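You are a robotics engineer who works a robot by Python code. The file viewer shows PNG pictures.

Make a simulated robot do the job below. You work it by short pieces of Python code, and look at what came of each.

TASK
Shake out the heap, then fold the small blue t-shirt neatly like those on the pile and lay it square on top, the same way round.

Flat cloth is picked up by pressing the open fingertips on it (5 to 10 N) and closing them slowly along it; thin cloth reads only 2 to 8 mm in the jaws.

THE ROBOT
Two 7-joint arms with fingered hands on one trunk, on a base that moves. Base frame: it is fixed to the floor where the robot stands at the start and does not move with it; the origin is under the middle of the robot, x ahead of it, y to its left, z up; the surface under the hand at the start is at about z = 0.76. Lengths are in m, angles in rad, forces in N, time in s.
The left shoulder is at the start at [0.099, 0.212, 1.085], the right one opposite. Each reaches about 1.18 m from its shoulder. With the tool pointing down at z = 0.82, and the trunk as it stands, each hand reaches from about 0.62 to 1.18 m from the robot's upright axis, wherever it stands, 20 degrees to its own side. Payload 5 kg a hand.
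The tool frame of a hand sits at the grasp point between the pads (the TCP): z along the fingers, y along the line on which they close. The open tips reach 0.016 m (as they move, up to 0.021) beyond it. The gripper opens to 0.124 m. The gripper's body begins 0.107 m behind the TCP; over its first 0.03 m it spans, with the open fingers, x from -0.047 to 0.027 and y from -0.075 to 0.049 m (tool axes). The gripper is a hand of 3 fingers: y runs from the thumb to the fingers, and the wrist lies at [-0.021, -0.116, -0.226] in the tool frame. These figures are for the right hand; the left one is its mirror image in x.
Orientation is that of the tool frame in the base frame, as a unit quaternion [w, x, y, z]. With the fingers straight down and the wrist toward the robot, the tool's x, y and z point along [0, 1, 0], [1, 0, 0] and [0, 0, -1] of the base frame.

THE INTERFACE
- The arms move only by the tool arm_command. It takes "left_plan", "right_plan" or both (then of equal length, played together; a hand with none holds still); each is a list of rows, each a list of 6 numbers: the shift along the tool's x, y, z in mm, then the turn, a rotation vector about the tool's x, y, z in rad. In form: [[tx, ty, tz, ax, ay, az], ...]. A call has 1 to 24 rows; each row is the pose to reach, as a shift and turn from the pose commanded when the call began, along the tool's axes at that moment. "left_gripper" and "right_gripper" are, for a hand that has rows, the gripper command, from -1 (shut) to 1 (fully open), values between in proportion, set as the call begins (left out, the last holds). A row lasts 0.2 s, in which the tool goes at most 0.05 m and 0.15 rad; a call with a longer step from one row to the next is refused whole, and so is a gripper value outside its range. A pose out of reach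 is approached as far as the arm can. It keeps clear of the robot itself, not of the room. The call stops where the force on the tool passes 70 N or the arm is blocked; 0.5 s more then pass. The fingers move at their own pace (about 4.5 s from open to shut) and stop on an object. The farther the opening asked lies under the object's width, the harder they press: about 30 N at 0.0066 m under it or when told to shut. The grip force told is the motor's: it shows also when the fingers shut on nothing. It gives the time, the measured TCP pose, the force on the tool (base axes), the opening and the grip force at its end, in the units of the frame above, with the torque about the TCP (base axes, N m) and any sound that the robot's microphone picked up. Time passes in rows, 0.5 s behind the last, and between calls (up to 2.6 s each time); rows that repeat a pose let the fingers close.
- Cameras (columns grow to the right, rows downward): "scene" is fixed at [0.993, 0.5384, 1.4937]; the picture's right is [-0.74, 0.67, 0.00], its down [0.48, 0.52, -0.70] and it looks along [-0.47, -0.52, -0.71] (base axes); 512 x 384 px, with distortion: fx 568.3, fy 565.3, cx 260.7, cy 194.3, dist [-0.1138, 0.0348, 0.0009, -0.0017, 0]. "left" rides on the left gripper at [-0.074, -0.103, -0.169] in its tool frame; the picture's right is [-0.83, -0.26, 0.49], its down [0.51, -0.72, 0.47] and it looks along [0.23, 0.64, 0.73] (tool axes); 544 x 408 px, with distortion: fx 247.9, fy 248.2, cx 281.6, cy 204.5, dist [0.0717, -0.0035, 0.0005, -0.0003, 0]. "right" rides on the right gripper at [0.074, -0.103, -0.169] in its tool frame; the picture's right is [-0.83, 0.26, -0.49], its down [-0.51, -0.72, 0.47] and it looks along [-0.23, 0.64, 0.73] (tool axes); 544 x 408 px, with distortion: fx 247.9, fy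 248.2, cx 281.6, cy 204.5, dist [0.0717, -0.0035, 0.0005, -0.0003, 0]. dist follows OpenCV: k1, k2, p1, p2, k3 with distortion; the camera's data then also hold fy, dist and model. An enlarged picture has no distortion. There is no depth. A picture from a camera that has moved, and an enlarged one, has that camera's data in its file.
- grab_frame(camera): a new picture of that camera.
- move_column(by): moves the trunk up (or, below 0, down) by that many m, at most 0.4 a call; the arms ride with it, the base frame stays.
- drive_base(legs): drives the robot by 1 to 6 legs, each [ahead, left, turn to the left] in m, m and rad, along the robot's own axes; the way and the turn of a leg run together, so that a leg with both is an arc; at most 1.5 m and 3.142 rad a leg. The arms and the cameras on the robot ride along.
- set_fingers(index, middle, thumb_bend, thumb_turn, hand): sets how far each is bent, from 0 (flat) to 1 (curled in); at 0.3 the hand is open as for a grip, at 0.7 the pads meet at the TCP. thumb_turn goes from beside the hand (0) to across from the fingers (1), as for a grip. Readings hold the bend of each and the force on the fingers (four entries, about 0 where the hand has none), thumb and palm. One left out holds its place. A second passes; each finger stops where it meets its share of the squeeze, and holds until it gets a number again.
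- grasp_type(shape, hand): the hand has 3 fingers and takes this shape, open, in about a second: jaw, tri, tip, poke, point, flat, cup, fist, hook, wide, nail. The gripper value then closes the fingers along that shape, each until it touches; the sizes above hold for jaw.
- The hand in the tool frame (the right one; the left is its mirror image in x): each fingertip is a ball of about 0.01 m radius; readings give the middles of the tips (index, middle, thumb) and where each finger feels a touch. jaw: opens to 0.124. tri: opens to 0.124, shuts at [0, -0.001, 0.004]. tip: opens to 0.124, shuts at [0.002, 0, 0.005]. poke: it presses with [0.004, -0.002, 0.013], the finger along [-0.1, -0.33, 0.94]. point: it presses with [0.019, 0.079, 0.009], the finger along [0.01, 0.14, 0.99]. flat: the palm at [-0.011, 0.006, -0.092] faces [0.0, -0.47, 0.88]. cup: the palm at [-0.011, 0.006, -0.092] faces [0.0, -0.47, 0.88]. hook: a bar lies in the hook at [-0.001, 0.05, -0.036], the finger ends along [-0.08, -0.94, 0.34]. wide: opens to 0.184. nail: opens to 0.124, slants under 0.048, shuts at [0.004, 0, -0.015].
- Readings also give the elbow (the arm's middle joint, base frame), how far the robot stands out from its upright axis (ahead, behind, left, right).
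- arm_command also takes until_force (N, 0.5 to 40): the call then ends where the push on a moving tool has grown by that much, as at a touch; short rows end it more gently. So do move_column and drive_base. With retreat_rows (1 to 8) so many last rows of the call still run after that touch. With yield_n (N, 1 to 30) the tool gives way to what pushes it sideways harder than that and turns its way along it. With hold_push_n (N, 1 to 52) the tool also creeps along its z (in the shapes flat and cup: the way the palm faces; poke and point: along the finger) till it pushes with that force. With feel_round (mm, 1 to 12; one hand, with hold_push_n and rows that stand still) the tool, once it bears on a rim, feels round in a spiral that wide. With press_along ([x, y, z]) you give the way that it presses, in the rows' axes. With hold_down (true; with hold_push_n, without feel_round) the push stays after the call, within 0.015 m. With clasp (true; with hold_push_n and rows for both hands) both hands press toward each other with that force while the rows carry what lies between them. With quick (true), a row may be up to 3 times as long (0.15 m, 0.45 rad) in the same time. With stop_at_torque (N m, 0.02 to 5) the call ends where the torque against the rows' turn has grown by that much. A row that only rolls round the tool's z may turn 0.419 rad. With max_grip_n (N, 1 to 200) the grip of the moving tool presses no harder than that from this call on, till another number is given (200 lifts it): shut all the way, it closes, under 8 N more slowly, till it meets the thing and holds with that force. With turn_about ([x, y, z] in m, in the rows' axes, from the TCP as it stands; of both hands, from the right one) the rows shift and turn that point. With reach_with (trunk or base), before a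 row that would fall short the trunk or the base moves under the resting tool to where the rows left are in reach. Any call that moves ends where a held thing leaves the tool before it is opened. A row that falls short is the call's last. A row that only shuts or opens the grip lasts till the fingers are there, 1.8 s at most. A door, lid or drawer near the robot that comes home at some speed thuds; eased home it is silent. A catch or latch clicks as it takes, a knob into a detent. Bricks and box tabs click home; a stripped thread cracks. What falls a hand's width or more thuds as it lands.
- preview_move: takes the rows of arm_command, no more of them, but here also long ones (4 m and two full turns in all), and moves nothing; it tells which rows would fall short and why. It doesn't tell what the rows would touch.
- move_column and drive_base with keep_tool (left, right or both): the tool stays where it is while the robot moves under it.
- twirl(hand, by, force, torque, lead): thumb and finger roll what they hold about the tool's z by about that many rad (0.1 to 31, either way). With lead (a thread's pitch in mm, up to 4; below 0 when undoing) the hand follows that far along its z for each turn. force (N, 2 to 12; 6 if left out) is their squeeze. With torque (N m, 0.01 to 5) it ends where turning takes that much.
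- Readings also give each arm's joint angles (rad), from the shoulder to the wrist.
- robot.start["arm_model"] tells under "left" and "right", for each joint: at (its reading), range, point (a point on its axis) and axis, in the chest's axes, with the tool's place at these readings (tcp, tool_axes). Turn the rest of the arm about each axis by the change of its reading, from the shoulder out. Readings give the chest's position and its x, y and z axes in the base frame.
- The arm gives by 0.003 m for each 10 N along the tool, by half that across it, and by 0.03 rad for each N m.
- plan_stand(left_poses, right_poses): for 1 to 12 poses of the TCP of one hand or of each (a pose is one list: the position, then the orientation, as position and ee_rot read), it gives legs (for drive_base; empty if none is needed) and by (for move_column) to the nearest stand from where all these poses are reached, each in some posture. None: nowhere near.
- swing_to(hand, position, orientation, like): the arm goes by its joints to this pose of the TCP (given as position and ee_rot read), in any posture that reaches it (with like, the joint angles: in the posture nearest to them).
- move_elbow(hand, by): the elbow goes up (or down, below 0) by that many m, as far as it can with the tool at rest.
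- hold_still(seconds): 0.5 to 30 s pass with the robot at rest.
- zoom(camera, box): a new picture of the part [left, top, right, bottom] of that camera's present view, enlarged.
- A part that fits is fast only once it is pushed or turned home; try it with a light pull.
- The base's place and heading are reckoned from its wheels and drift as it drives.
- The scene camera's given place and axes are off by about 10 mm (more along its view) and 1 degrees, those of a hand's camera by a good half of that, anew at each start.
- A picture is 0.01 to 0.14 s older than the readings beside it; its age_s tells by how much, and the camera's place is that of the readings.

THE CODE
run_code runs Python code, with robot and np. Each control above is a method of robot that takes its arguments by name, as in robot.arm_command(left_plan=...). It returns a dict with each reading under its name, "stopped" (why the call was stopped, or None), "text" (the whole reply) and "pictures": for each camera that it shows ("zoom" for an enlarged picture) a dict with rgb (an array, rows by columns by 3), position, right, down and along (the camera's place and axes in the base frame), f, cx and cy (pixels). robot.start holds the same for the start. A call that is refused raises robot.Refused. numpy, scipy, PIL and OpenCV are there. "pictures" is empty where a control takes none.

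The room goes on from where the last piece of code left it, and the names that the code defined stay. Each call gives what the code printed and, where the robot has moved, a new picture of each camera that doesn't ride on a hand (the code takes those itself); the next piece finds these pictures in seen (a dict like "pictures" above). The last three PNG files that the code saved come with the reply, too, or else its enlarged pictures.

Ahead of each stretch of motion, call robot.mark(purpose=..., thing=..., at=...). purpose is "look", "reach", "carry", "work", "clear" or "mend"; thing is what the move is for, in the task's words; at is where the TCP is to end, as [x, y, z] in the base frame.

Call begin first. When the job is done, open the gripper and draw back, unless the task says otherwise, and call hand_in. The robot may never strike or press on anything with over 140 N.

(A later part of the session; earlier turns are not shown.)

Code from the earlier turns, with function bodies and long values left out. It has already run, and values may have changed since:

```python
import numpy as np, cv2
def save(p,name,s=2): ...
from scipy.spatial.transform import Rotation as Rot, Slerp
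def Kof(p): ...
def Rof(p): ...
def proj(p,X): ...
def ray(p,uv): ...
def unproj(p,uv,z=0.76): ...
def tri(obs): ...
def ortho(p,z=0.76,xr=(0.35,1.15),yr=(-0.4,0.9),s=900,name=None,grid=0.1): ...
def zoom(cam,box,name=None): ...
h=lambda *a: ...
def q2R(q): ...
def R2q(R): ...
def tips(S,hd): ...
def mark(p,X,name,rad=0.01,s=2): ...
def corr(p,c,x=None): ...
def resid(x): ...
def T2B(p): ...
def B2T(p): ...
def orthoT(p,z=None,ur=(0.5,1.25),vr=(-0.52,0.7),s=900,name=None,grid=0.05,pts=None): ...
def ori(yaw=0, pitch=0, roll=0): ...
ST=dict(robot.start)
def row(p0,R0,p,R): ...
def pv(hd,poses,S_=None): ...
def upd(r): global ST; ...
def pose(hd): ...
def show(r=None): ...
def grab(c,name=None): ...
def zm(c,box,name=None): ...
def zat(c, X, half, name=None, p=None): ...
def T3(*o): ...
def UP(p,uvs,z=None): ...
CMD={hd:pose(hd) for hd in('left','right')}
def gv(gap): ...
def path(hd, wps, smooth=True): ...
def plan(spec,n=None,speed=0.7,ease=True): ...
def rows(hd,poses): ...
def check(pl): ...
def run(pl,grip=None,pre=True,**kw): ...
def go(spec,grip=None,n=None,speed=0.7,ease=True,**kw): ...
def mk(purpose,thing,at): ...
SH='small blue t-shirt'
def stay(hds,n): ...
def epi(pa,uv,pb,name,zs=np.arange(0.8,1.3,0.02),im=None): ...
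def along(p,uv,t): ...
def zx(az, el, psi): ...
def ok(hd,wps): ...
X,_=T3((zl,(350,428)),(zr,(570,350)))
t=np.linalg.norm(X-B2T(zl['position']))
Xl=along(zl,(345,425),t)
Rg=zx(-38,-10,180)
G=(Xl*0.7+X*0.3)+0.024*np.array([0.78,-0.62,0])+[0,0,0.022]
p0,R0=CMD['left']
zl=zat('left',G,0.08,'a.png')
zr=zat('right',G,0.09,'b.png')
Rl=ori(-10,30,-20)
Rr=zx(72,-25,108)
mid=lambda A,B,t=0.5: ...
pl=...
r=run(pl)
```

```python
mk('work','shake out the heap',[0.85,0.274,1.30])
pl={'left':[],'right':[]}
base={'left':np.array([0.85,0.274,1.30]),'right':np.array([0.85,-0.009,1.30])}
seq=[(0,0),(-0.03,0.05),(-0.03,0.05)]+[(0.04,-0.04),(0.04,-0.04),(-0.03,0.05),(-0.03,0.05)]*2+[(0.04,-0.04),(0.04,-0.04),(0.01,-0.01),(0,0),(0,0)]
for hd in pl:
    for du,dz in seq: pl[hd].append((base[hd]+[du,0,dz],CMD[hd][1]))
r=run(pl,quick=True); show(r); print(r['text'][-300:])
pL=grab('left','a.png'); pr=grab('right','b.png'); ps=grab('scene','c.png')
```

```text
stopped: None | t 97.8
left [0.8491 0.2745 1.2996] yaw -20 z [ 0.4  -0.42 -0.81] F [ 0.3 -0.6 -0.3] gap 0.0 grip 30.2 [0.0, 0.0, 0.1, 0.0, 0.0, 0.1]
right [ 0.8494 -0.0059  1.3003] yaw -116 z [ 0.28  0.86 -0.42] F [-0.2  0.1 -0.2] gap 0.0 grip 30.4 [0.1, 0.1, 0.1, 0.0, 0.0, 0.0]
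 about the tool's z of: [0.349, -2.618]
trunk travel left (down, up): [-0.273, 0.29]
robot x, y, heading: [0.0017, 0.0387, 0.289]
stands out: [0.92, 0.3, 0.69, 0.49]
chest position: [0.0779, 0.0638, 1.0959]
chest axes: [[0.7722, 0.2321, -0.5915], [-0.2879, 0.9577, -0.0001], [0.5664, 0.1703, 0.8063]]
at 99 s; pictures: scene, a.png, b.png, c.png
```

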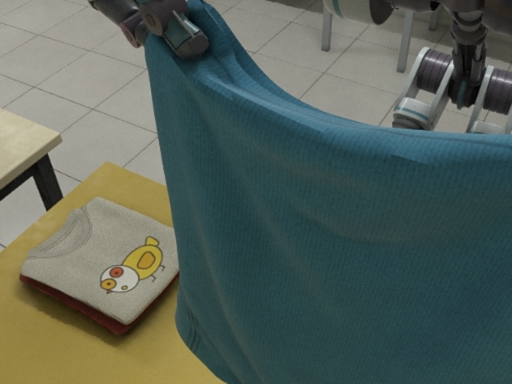

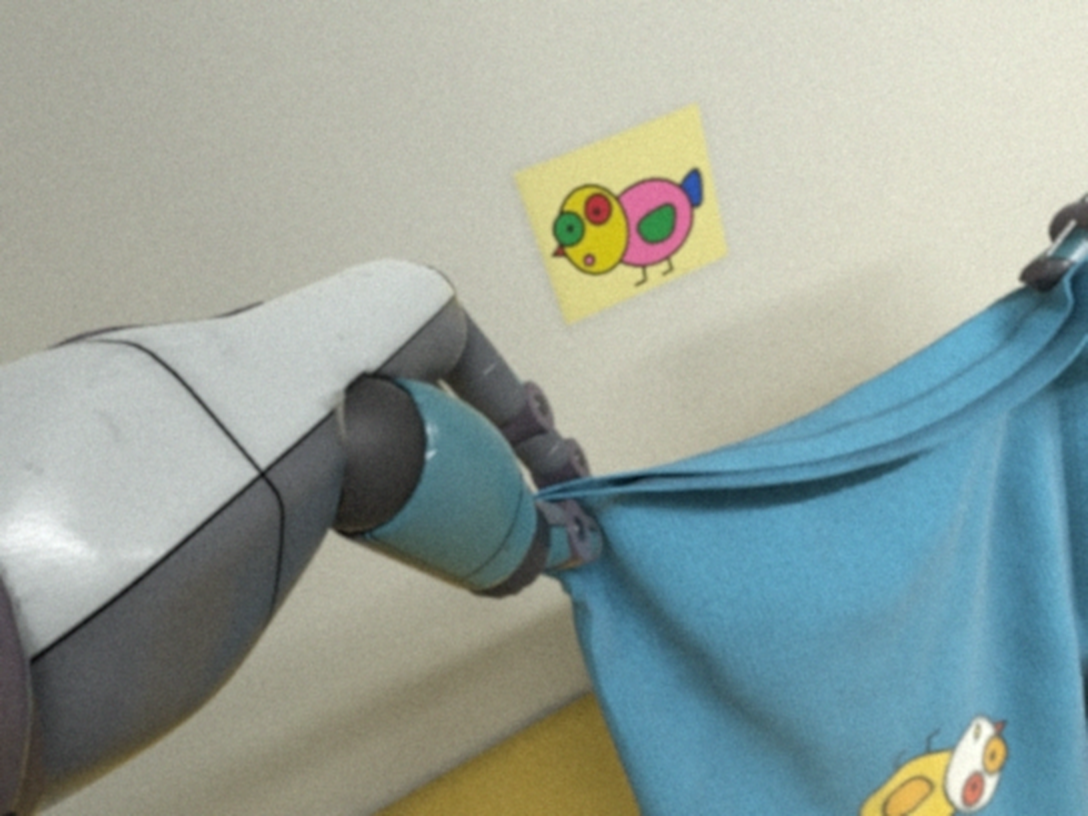

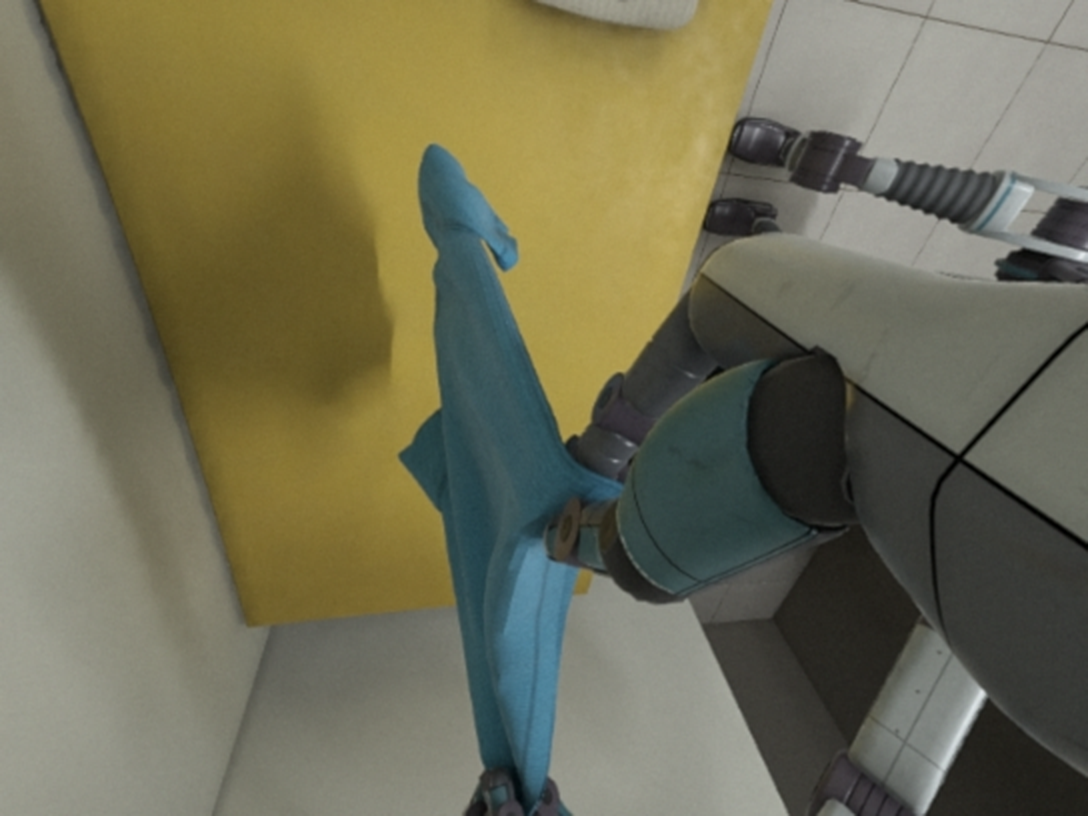

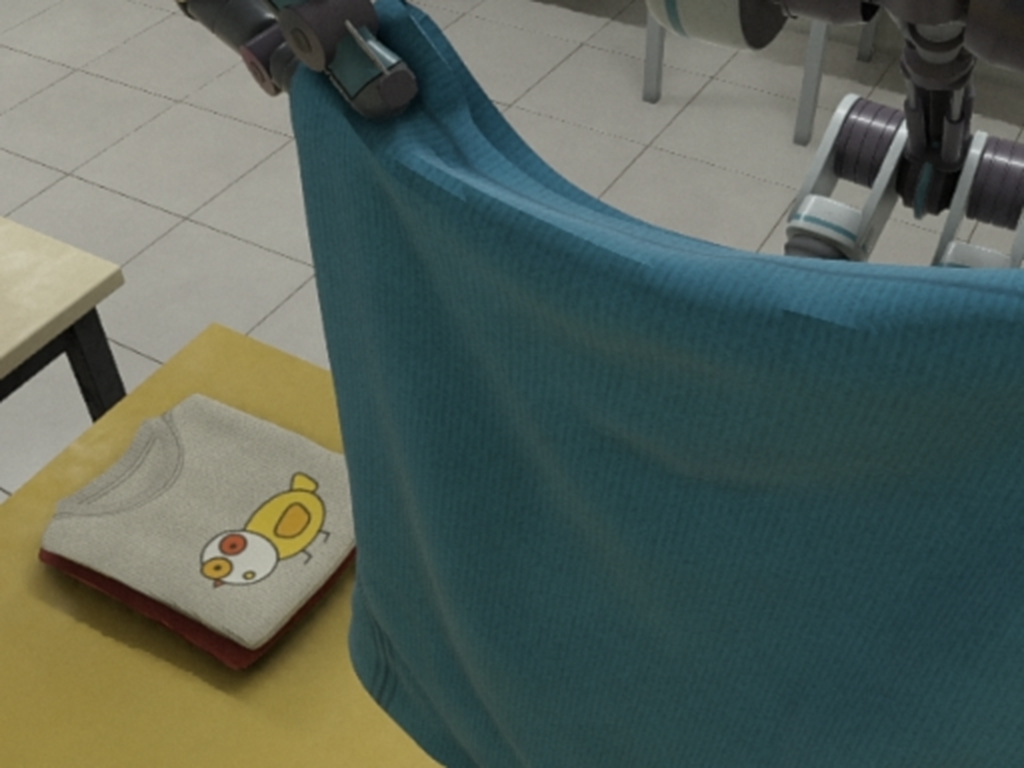

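```python
zr=zm('right',[180,60,290,160],'a.png'); zr2=zm('right',[170,170,290,280],'b.png'); zl=zm('left',[400,240,544,408],'c.png')
for uv in [(435,145),(420,190),(515,250),(505,270),(440,250),(400,455)]:
    print(uv,[UP(pr,[uv],z)[0].round(3) for z in (0.9,0.95,1.0,1.05)])
```

```text
(435, 145) [array([ 0.905, -0.077,  0.9  ]), array([ 0.905, -0.084,  0.95 ]), array([ 0.906, -0.09 ,  1.   ]), array([ 0.906, -0.097,  1.05 ])]
(420, 190) [array([ 0.919, -0.037,  0.9  ]), array([ 0.918, -0.047,  0.95 ]), array([ 0.917, -0.058,  1.   ]), array([ 0.916, -0.068,  1.05 ])]
(515, 250) [array([0.822, 0.011, 0.9  ]), array([ 0.83 , -0.004,  0.95 ]), array([ 0.838, -0.019,  1.   ]), array([ 0.846, -0.034,  1.05 ])]
(505, 270) [array([0.831, 0.033, 0.9  ]), array([0.838, 0.016, 0.95 ]), array([ 0.845, -0.001,  1.   ]), array([ 0.853, -0.018,  1.05 ])]
(440, 250) [array([0.9  , 0.018, 0.9  ]), array([0.901, 0.003, 0.95 ]), array([ 0.902, -0.013,  1.   ]), array([ 0.903, -0.029,  1.05 ])]
(400, 455) [array([0.947, 0.293, 0.9  ]), array([0.943, 0.252, 0.95 ]), array([0.94 , 0.211, 1.   ]), array([0.936, 0.169, 1.05 ])]
at 102 s; pictures: a.png, b.png, c.png
```

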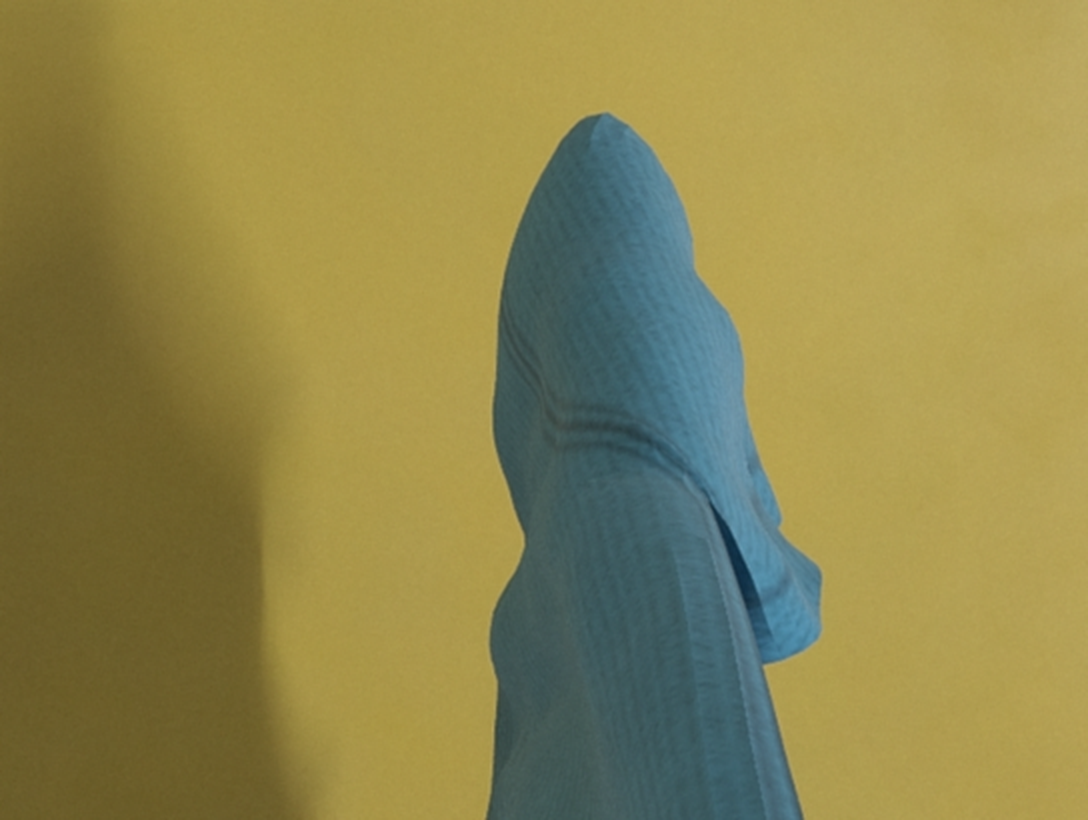

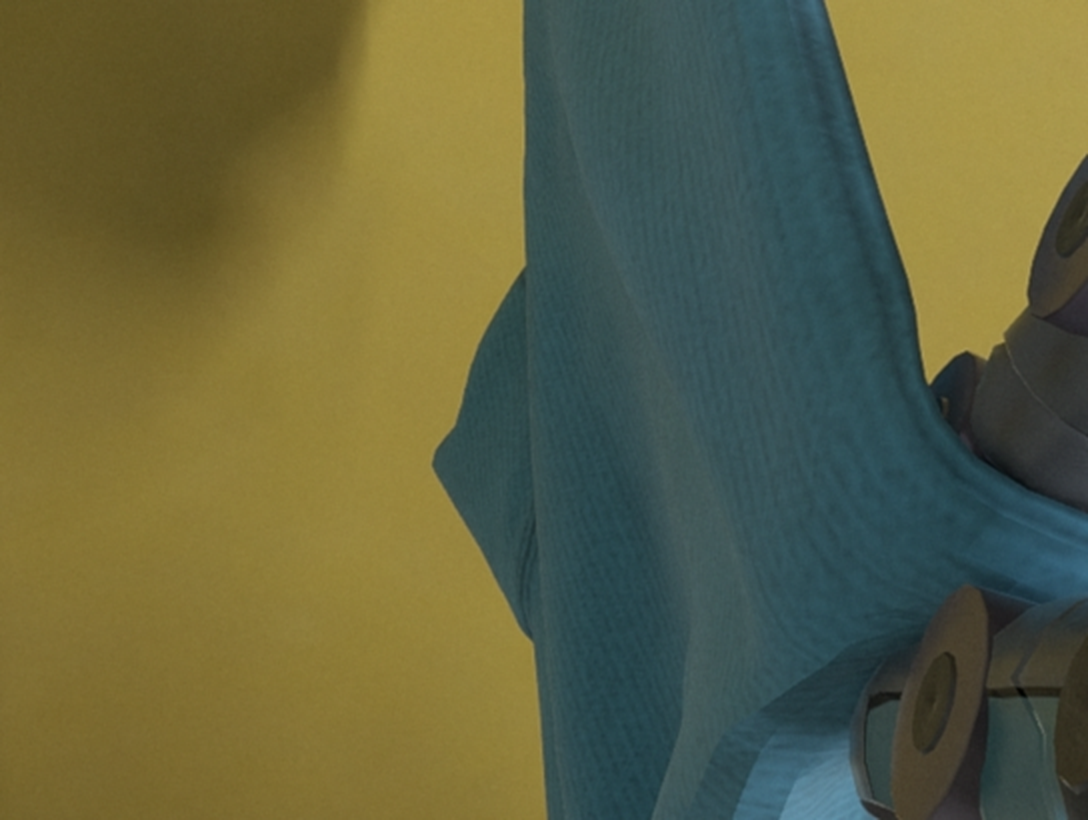

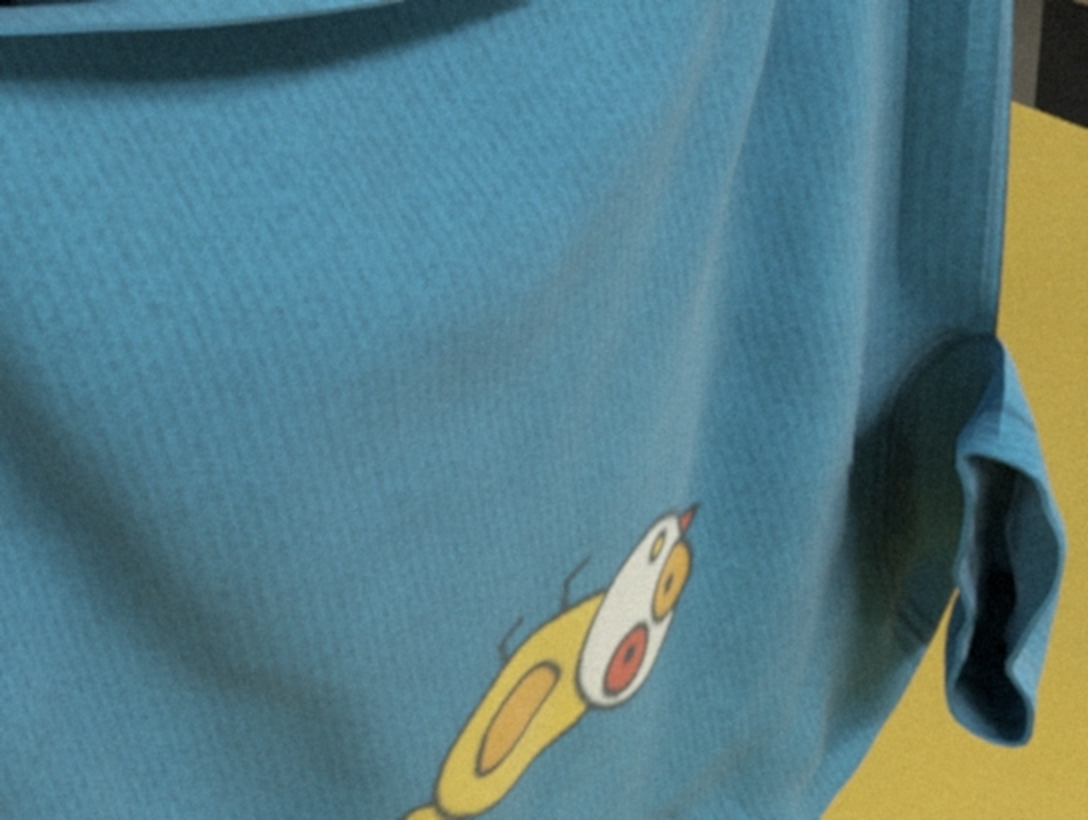

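```python
print(ST['right_joint angles'],ST['left_joint angles'])
for az,el,psi in ((55,-20,100),(45,-20,90),(45,-15,75),(35,-15,70),(55,-10,90)):
    R=zx(az,el,psi)
    tx=check(plan({'right':[([1.13,-0.16,1.22],R),([1.12,-0.10,1.14],R),([1.05,0.0,1.08],R),([0.70,0.0,0.80],zx(70,-50,90))]},n=24,ease=False)); print(az,el,psi,tx[:170].replace('\n',' '))
for R in (ori(-15,45,-15),ori(-20,40,-20),ori(-10,50,-20)):
    tx=check(plan({'left':[([1.13,0.125,1.22],R),([1.12,0.185,1.14],R),([1.05,0.285,1.08],R),([0.70,0.285,0.80],ori(-10,20,-20))]},n=24,ease=False)); print(tx[:170].replace('\n',' '))
```

```text
[2.749, 0.499, -1.599, 1.098, 2.351, -1.653, 2.857] [-0.152, 2.121, 1.239, 1.682, 1.712, -0.688, 0.625]
55 -20 100 right hand would fall short: row 3, 4, 5, 6, 7, 8, 9, 10, 11 (row 3: the arm is stretched; short by 0.036 m and 0.017 rad; another posture of the arm reaches the last pos
45 -20 90 right hand would fall short: row 3, 4, 5, 6, 7, 8, 9 (row 3: the arm is stretched; short by 0.014 m and 0.017 rad; another posture of the arm reaches the last pose; with 
45 -15 75 right hand would fall short: row 4, 5, 6 (row 4: the arm is stretched; short by 0.019 m and 0.035 rad; another posture of the arm reaches the last pose; with reach_with t
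35 -15 70 every row is in reach right fingertips at the last pose, as now bent (base frame): [[0.676, 0.209, 0.794], [0.653, 0.21, 0.795], [0.668, 0.22, 0.804]]
55 -10 90 right hand would fall short: row 3, 4, 5, 6, 7, 8, 9 (row 3: the arm is stretched; short by 0.01 m and 0.017 rad; another posture of the arm reaches the last pose; with r
left hand would fall short: row 5, 6, 7, 8, 9 (row 5: joint 2 at its end (1 is at the shoulder); short by 0.02 m and 0.017 rad; another posture of the arm reaches the las
left hand would fall short: row 5, 6, 7, 8, 9, 10 (row 5: joint 2 at its end (1 is at the shoulder); short by 0.032 m and 0.035 rad; another posture of the arm reaches th
left hand would fall short: row 5, 6, 7, 8 (row 5: joint 2 at its end (1 is at the shoulder); short by 0.005 m and 0.0 rad; another posture of the arm reaches the last po
at 102 s; pictures: scene
```

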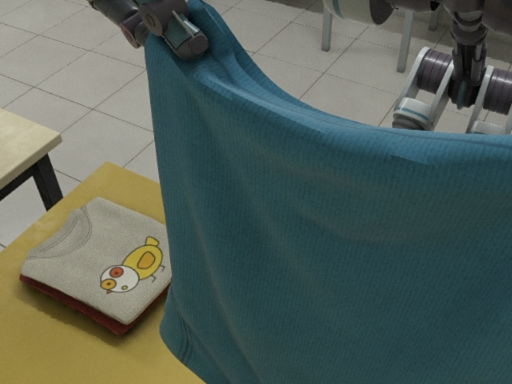

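```python
W=0.284
def pair(c,Rl,Rr,w=None):
    w=w or W; c=np.array(c,float); return (c+[0,w/2,0],Rl),(c-[0,w/2,0],Rr)
def both(lst):
    ps=[pair(*x) for x in lst]; return {'left':[p[0] for p in ps],'right':[p[1] for p in ps]}
Rl=ori(-12,45,-18); Rr=zx(42,-17,80)
pl=plan(both([([1.10,-0.02,1.23],Rl,Rr),([1.095,0.0,1.18],Rl,Rr),([1.06,0.08,1.125],Rl,Rr),([1.0,0.16,1.08],Rl,Rr),([0.68,0.14,0.80],ori(-10,20,-20),zx(70,-50,90))]),n=24,ease=False)
print(check(pl)[:300])
```

```text
left hand would fall short: row 6, 7 (row 6: joint 2 at its end (1 is at the shoulder); short by 0.018 m and 0.035 rad; another posture of the arm reaches the last pose; with reach_with the robot looks for a place from which the rows are in reach)
left fingertips at the last pose, as now bent (base
at 102 s; pictures: scene
```

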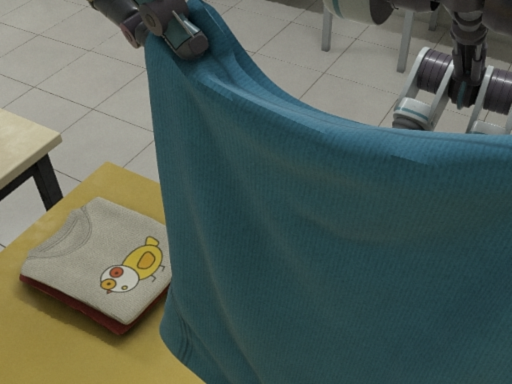

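```python
for Rl_ in ((-12,55,-18),(-5,55,-25),(-20,58,-15),(0,50,-30),(-10,62,-25)):
  for v0 in (-0.02,0.02):
    Rl=ori(*Rl_)
    pl=plan(both([([1.10,v0,1.23],Rl,Rr),([1.095,v0+.02,1.18],Rl,Rr),([1.06,v0+.1,1.125],Rl,Rr),([1.0,v0+.17,1.08],Rl,Rr),([0.68,0.15,0.80],ori(-10,20,-20),zx(70,-50,90))]),n=24,ease=False)
    print(Rl_,v0,check(pl)[:130].replace('\n',' '))
```

```text
(-12, 55, -18) -0.02 every row is in reach left fingertips at the last pose, as now bent (base frame): [[0.571, 0.469, 0.799], [0.562, 0.495, 0.791], [
(-12, 55, -18) 0.02 every row is in reach left fingertips at the last pose, as now bent (base frame): [[0.571, 0.469, 0.799], [0.562, 0.495, 0.791], [
(-5, 55, -25) -0.02 every row is in reach left fingertips at the last pose, as now bent (base frame): [[0.571, 0.469, 0.799], [0.562, 0.495, 0.791], [
(-5, 55, -25) 0.02 every row is in reach left fingertips at the last pose, as now bent (base frame): [[0.571, 0.469, 0.799], [0.562, 0.495, 0.791], [
(-20, 58, -15) -0.02 every row is in reach left fingertips at the last pose, as now bent (base frame): [[0.571, 0.469, 0.799], [0.562, 0.495, 0.791], [
(-20, 58, -15) 0.02 every row is in reach left fingertips at the last pose, as now bent (base frame): [[0.571, 0.469, 0.799], [0.562, 0.495, 0.791], [
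(0, 50, -30) -0.02 every row is in reach left fingertips at the last pose, as now bent (base frame): [[0.571, 0.469, 0.799], [0.562, 0.495, 0.791], [
(0, 50, -30) 0.02 every row is in reach left fingertips at the last pose, as now bent (base frame): [[0.571, 0.469, 0.799], [0.562, 0.495, 0.791], [
(-10, 62, -25) -0.02 every row is in reach left fingertips at the last pose, as now bent (base frame): [[0.571, 0.469, 0.799], [0.562, 0.495, 0.791], [
(-10, 62, -25) 0.02 every row is in reach left fingertips at the last pose, as now bent (base frame): [[0.571, 0.469, 0.799], [0.562, 0.495, 0.791], [
at 102 s; pictures: scene
```

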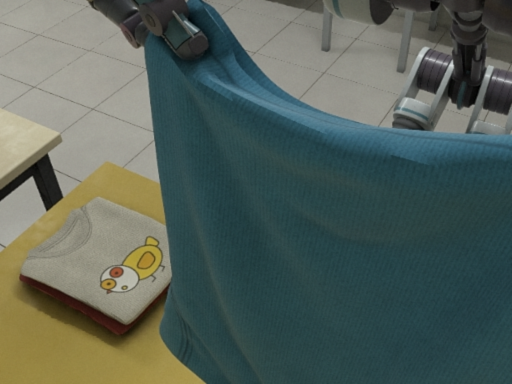

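```python
Rl=ori(-12,55,-18)
mk('carry',SH,[1.10,0.122,1.225])
r=go(both([([1.10,-0.02,1.225],Rl,Rr)]),n=14); show(r)
pL=grab('left','a.png'); pr=grab('right','b.png')
```

```text
stopped: None | t 105.9
left [1.0997 0.1226 1.2234] yaw -27 z [ 0.7  -0.46 -0.55] F [ 0.6 -0.2 -0.5] gap 0.0 grip 29.7 [0.0, 0.0, 0.0, 0.1, 0.0, 0.0]
right [ 1.1003 -0.159   1.2256] yaw -135 z [ 0.71  0.64 -0.29] F [ 0.1  0.2 -0.1] gap 0.0 grip 30.8 [0.1, 0.1, 0.0, 0.0, 0.0, 0.0]
at 107 s; pictures: scene, a.png, b.png
```

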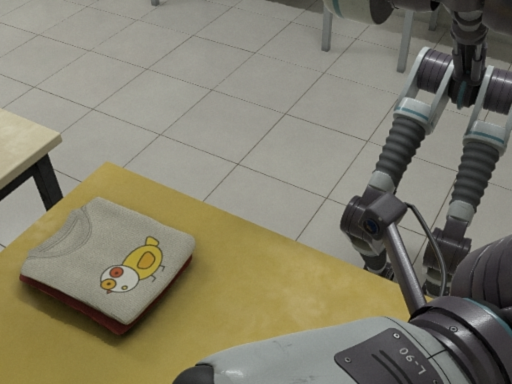

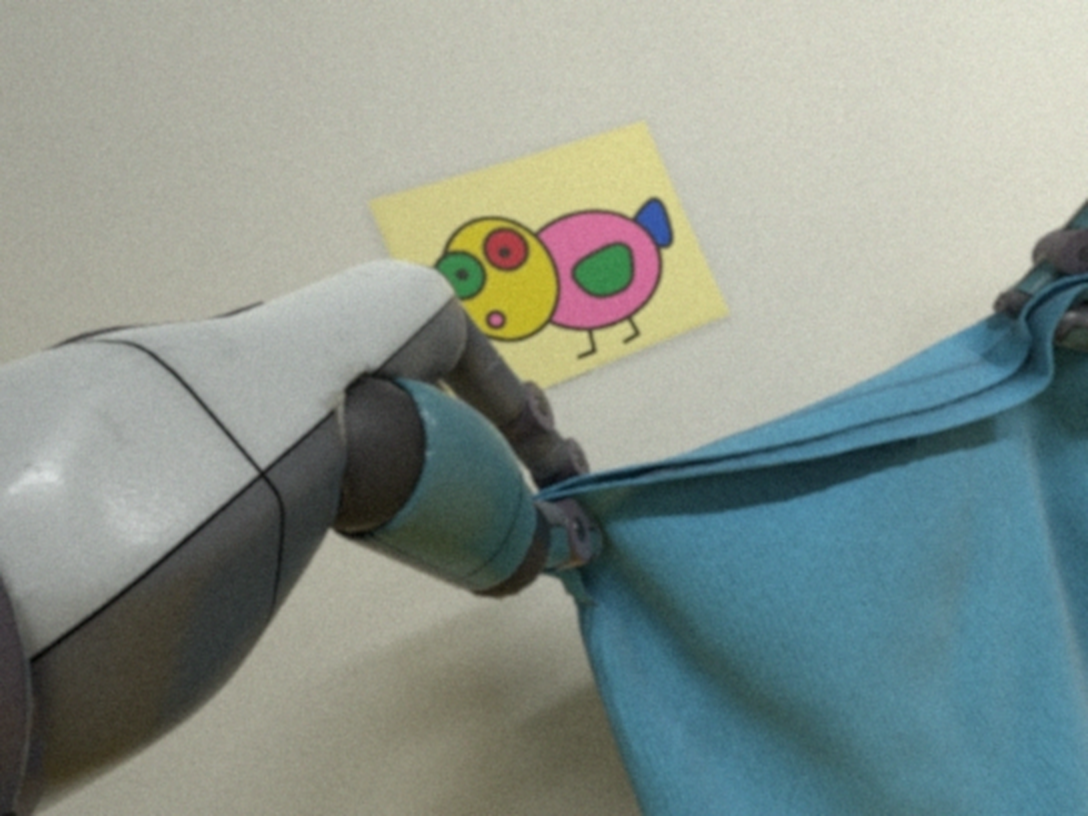

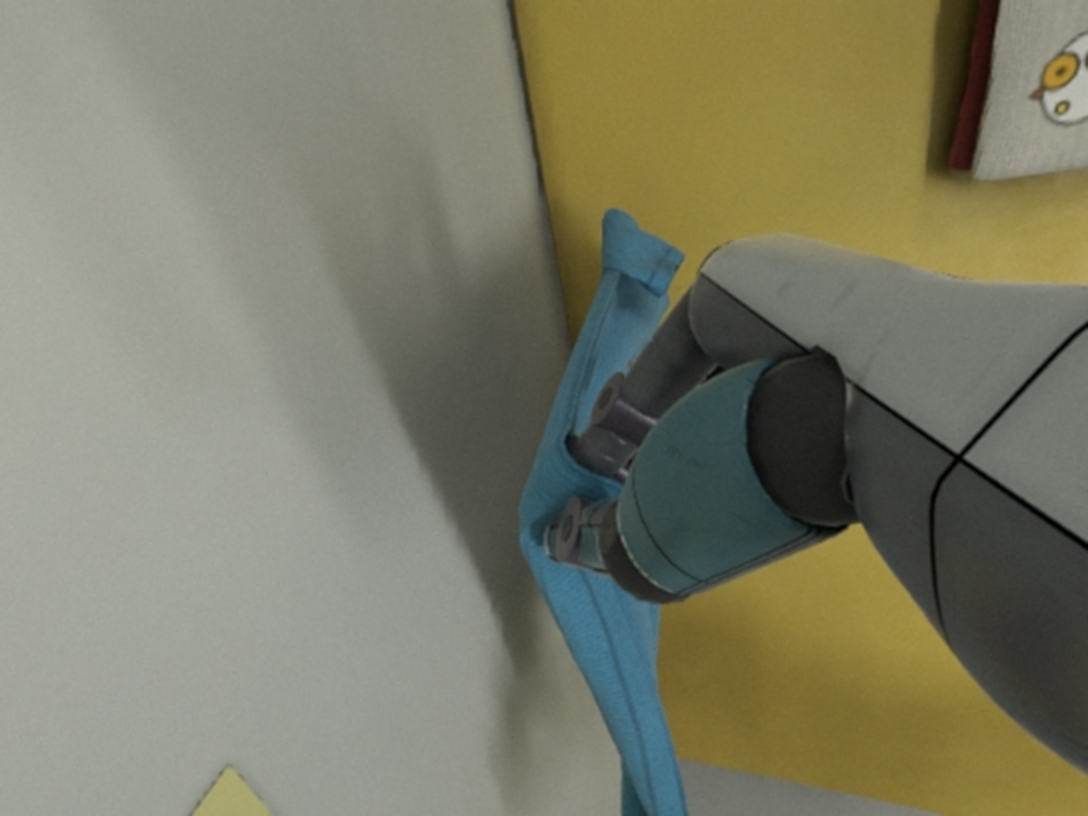

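```python
mk('work','spread the t-shirt face down',[0.975,0.29,1.07])
r=go(both([([1.085,-0.005,1.185],Rl,Rr),([1.04,0.065,1.125],ori(-12,50,-18),zx(48,-20,84)),([0.975,0.15,1.07],ori(-12,42,-18),zx(56,-25,90))]),n=14); show(r)
pL=grab('left','a.png'); pr=grab('right','b.png')
```

```text
stopped: None | t 110.0
left [0.9746 0.2926 1.0689] yaw -24 z [ 0.56 -0.44 -0.7 ] F [ 0.4 -0.3 -0.5] gap 0.0 grip 30.2 [0.0, 0.0, 0.1, 0.0, 0.0, 0.0]
right [0.9746 0.0112 1.07  ] yaw -124 z [ 0.5   0.75 -0.42] F [0.3 0.1 0.1] gap 0.0 grip 29.7 [0.0, 0.0, 0.0, 0.1, 0.1, 0.1]
at 111 s; pictures: scene, a.png, b.png
```

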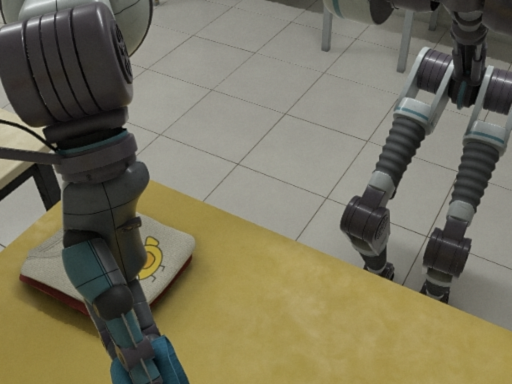

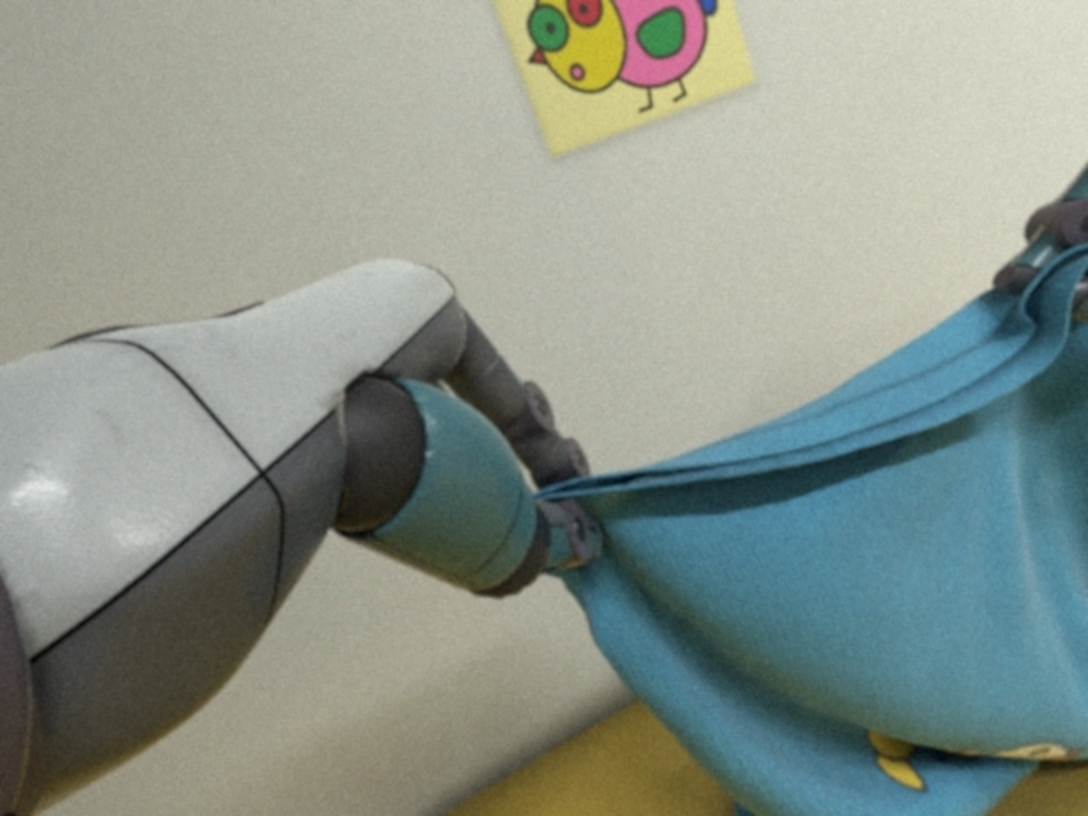

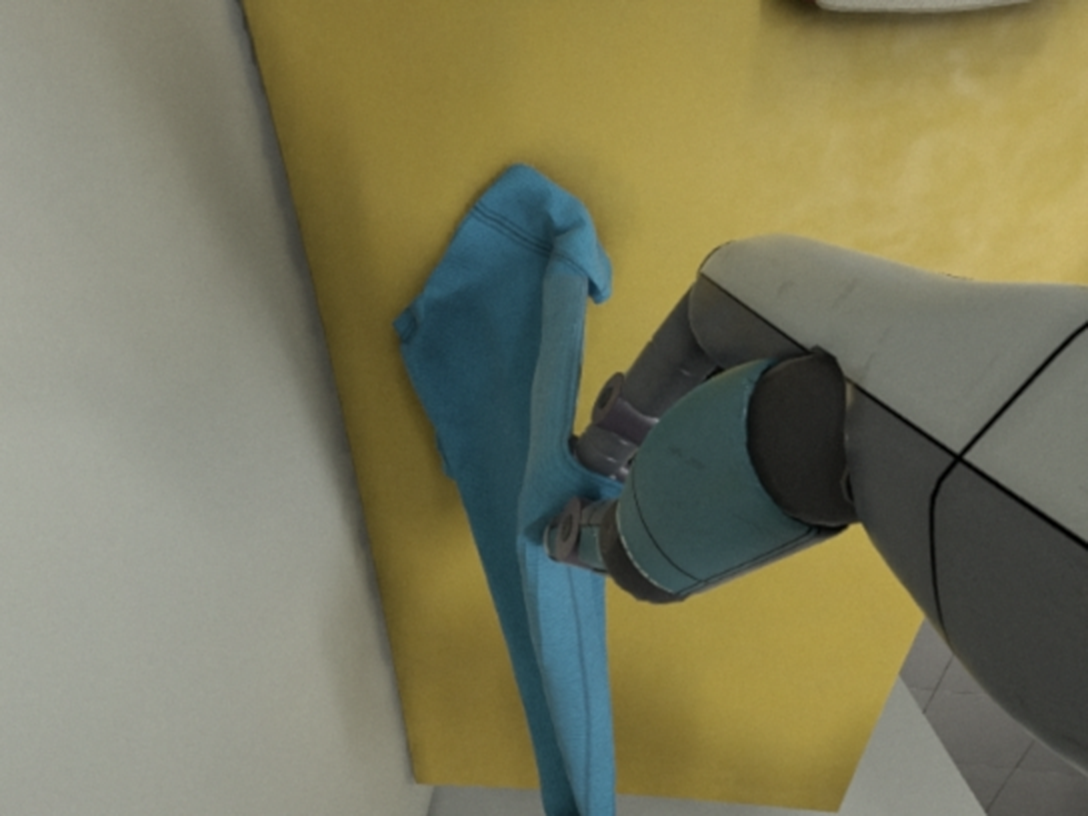

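```python
zr=zm('right',[185,70,325,190],'a.png')
orthoT(pr,None,(0.8,1.25),(-0.25,0.45),1400,'b.png')
```

```text
at 111 s; pictures: a.png, b.png
```

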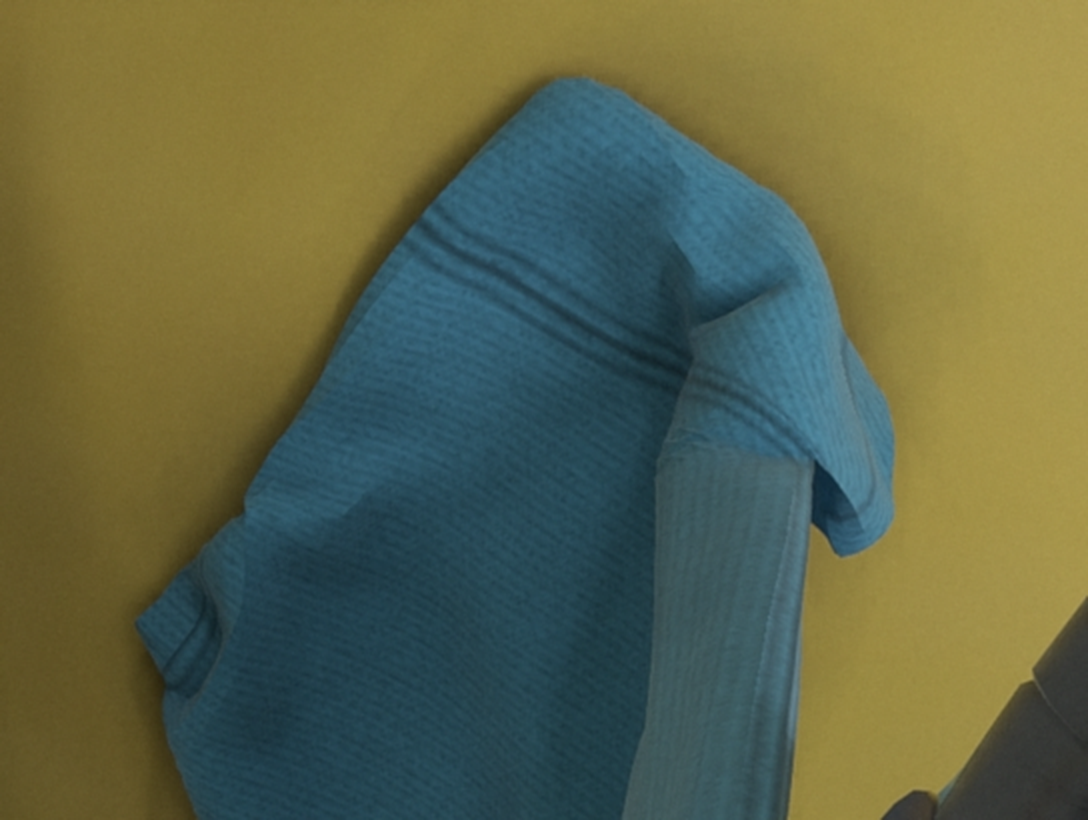

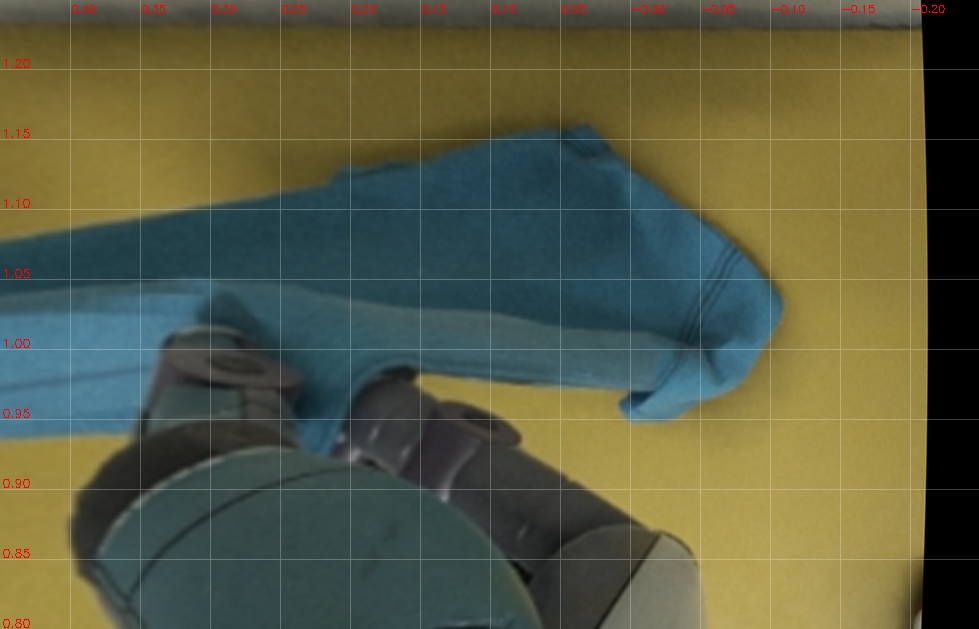

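```python
mk('work','spread the t-shirt face down',[0.925,0.39,1.035])
r=go(both([([0.925,0.25,1.035],ori(-10,38,-18),zx(62,-28,92))]),n=7); show(r)
pL=grab('left','c.png'); pr=grab('right','a.png'); orthoT(pr,None,(0.8,1.25),(-0.15,0.55),1400,'b.png')
```

```text
stopped: None | t 112.4
left [0.9246 0.3927 1.0342] yaw -21 z [ 0.52 -0.41 -0.75] F [ 0.1 -0.8 -0.9] gap 0.0 grip 30.2 [0.0, 0.1, 0.1, 0.1, 0.0, 0.0]
right [0.9251 0.1109 1.0348] yaw -119 z [ 0.41  0.78 -0.47] F [ 0.1  0.2 -0.1] gap 0.0 grip 29.7 [0.0, 0.1, 0.1, 0.0, 0.0, 0.0]
at 113 s; pictures: scene, c.png, a.png, b.png
```

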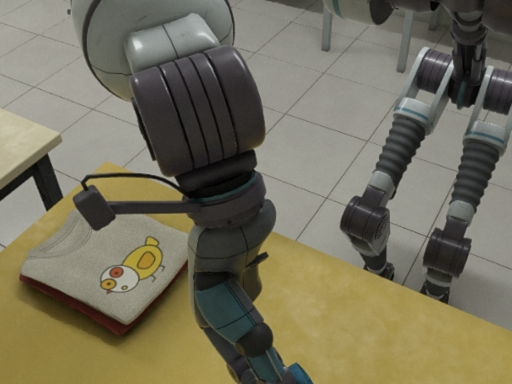

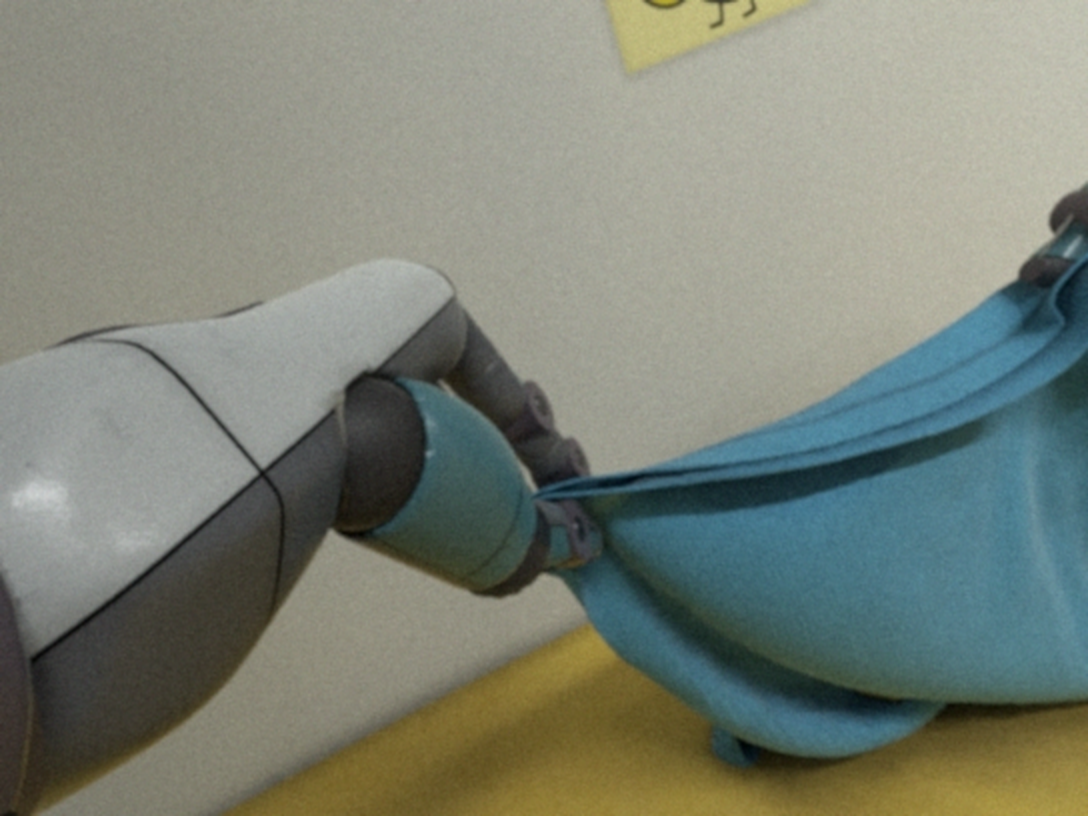

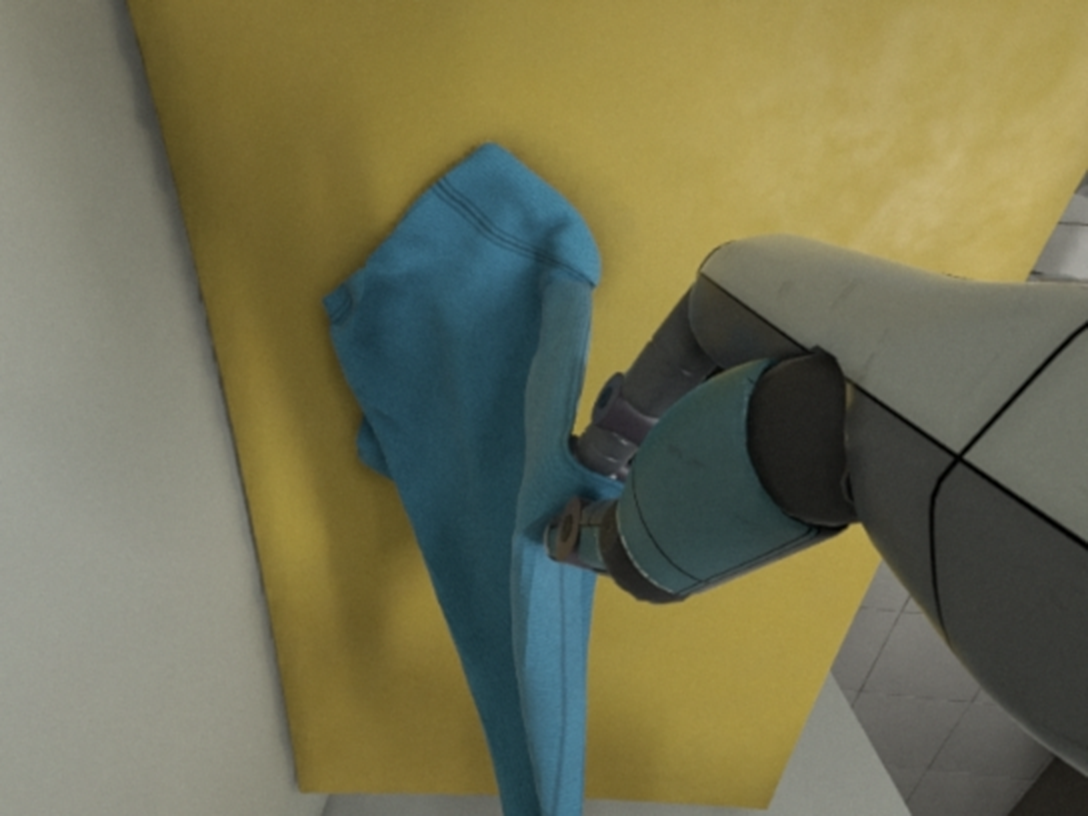

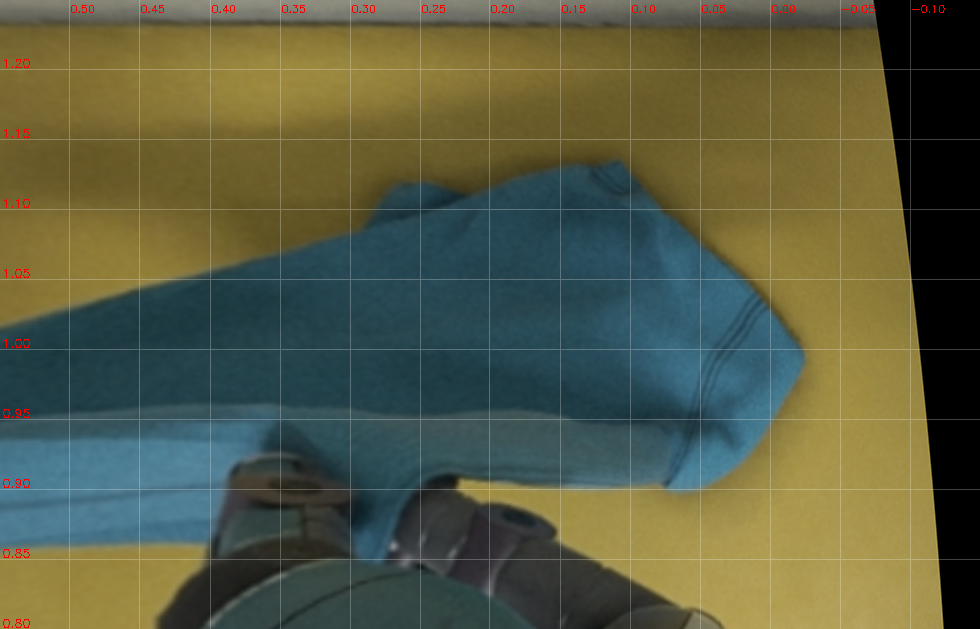

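```python
mk('work','spread the t-shirt face down',[0.70,0.312,0.84])
r=go(both([([0.86,0.195,1.00],ori(-10,32,-16),zx(70,-34,92)),([0.78,0.172,0.92],ori(-10,25,-14),zx(76,-42,92)),([0.70,0.17,0.84],ori(-10,20,-12),zx(80,-50,90))],),n=14); show(r)
pL=grab('left','c.png'); pr=grab('right','a.png'); orthoT(pr,None,(0.6,1.25),(-0.15,0.55),1300,'b.png')
```

```text
stopped: None | t 116.2
left [0.6998 0.3125 0.8389] yaw -14 z [ 0.29 -0.27 -0.92] F [ 0.1 -0.3 -0.2] gap 0.0 grip 29.4 [0.0, 0.0, 0.0, 0.1, 0.1, 0.1]
right [0.6998 0.0305 0.8399] yaw -100 z [ 0.1   0.63 -0.77] F [ 0.   0.1 -0.1] gap 0.0 grip 29.7 [0.0, 0.0, 0.1, 0.1, 0.0, 0.1]
at 117 s; pictures: scene, c.png, a.png, b.png
```

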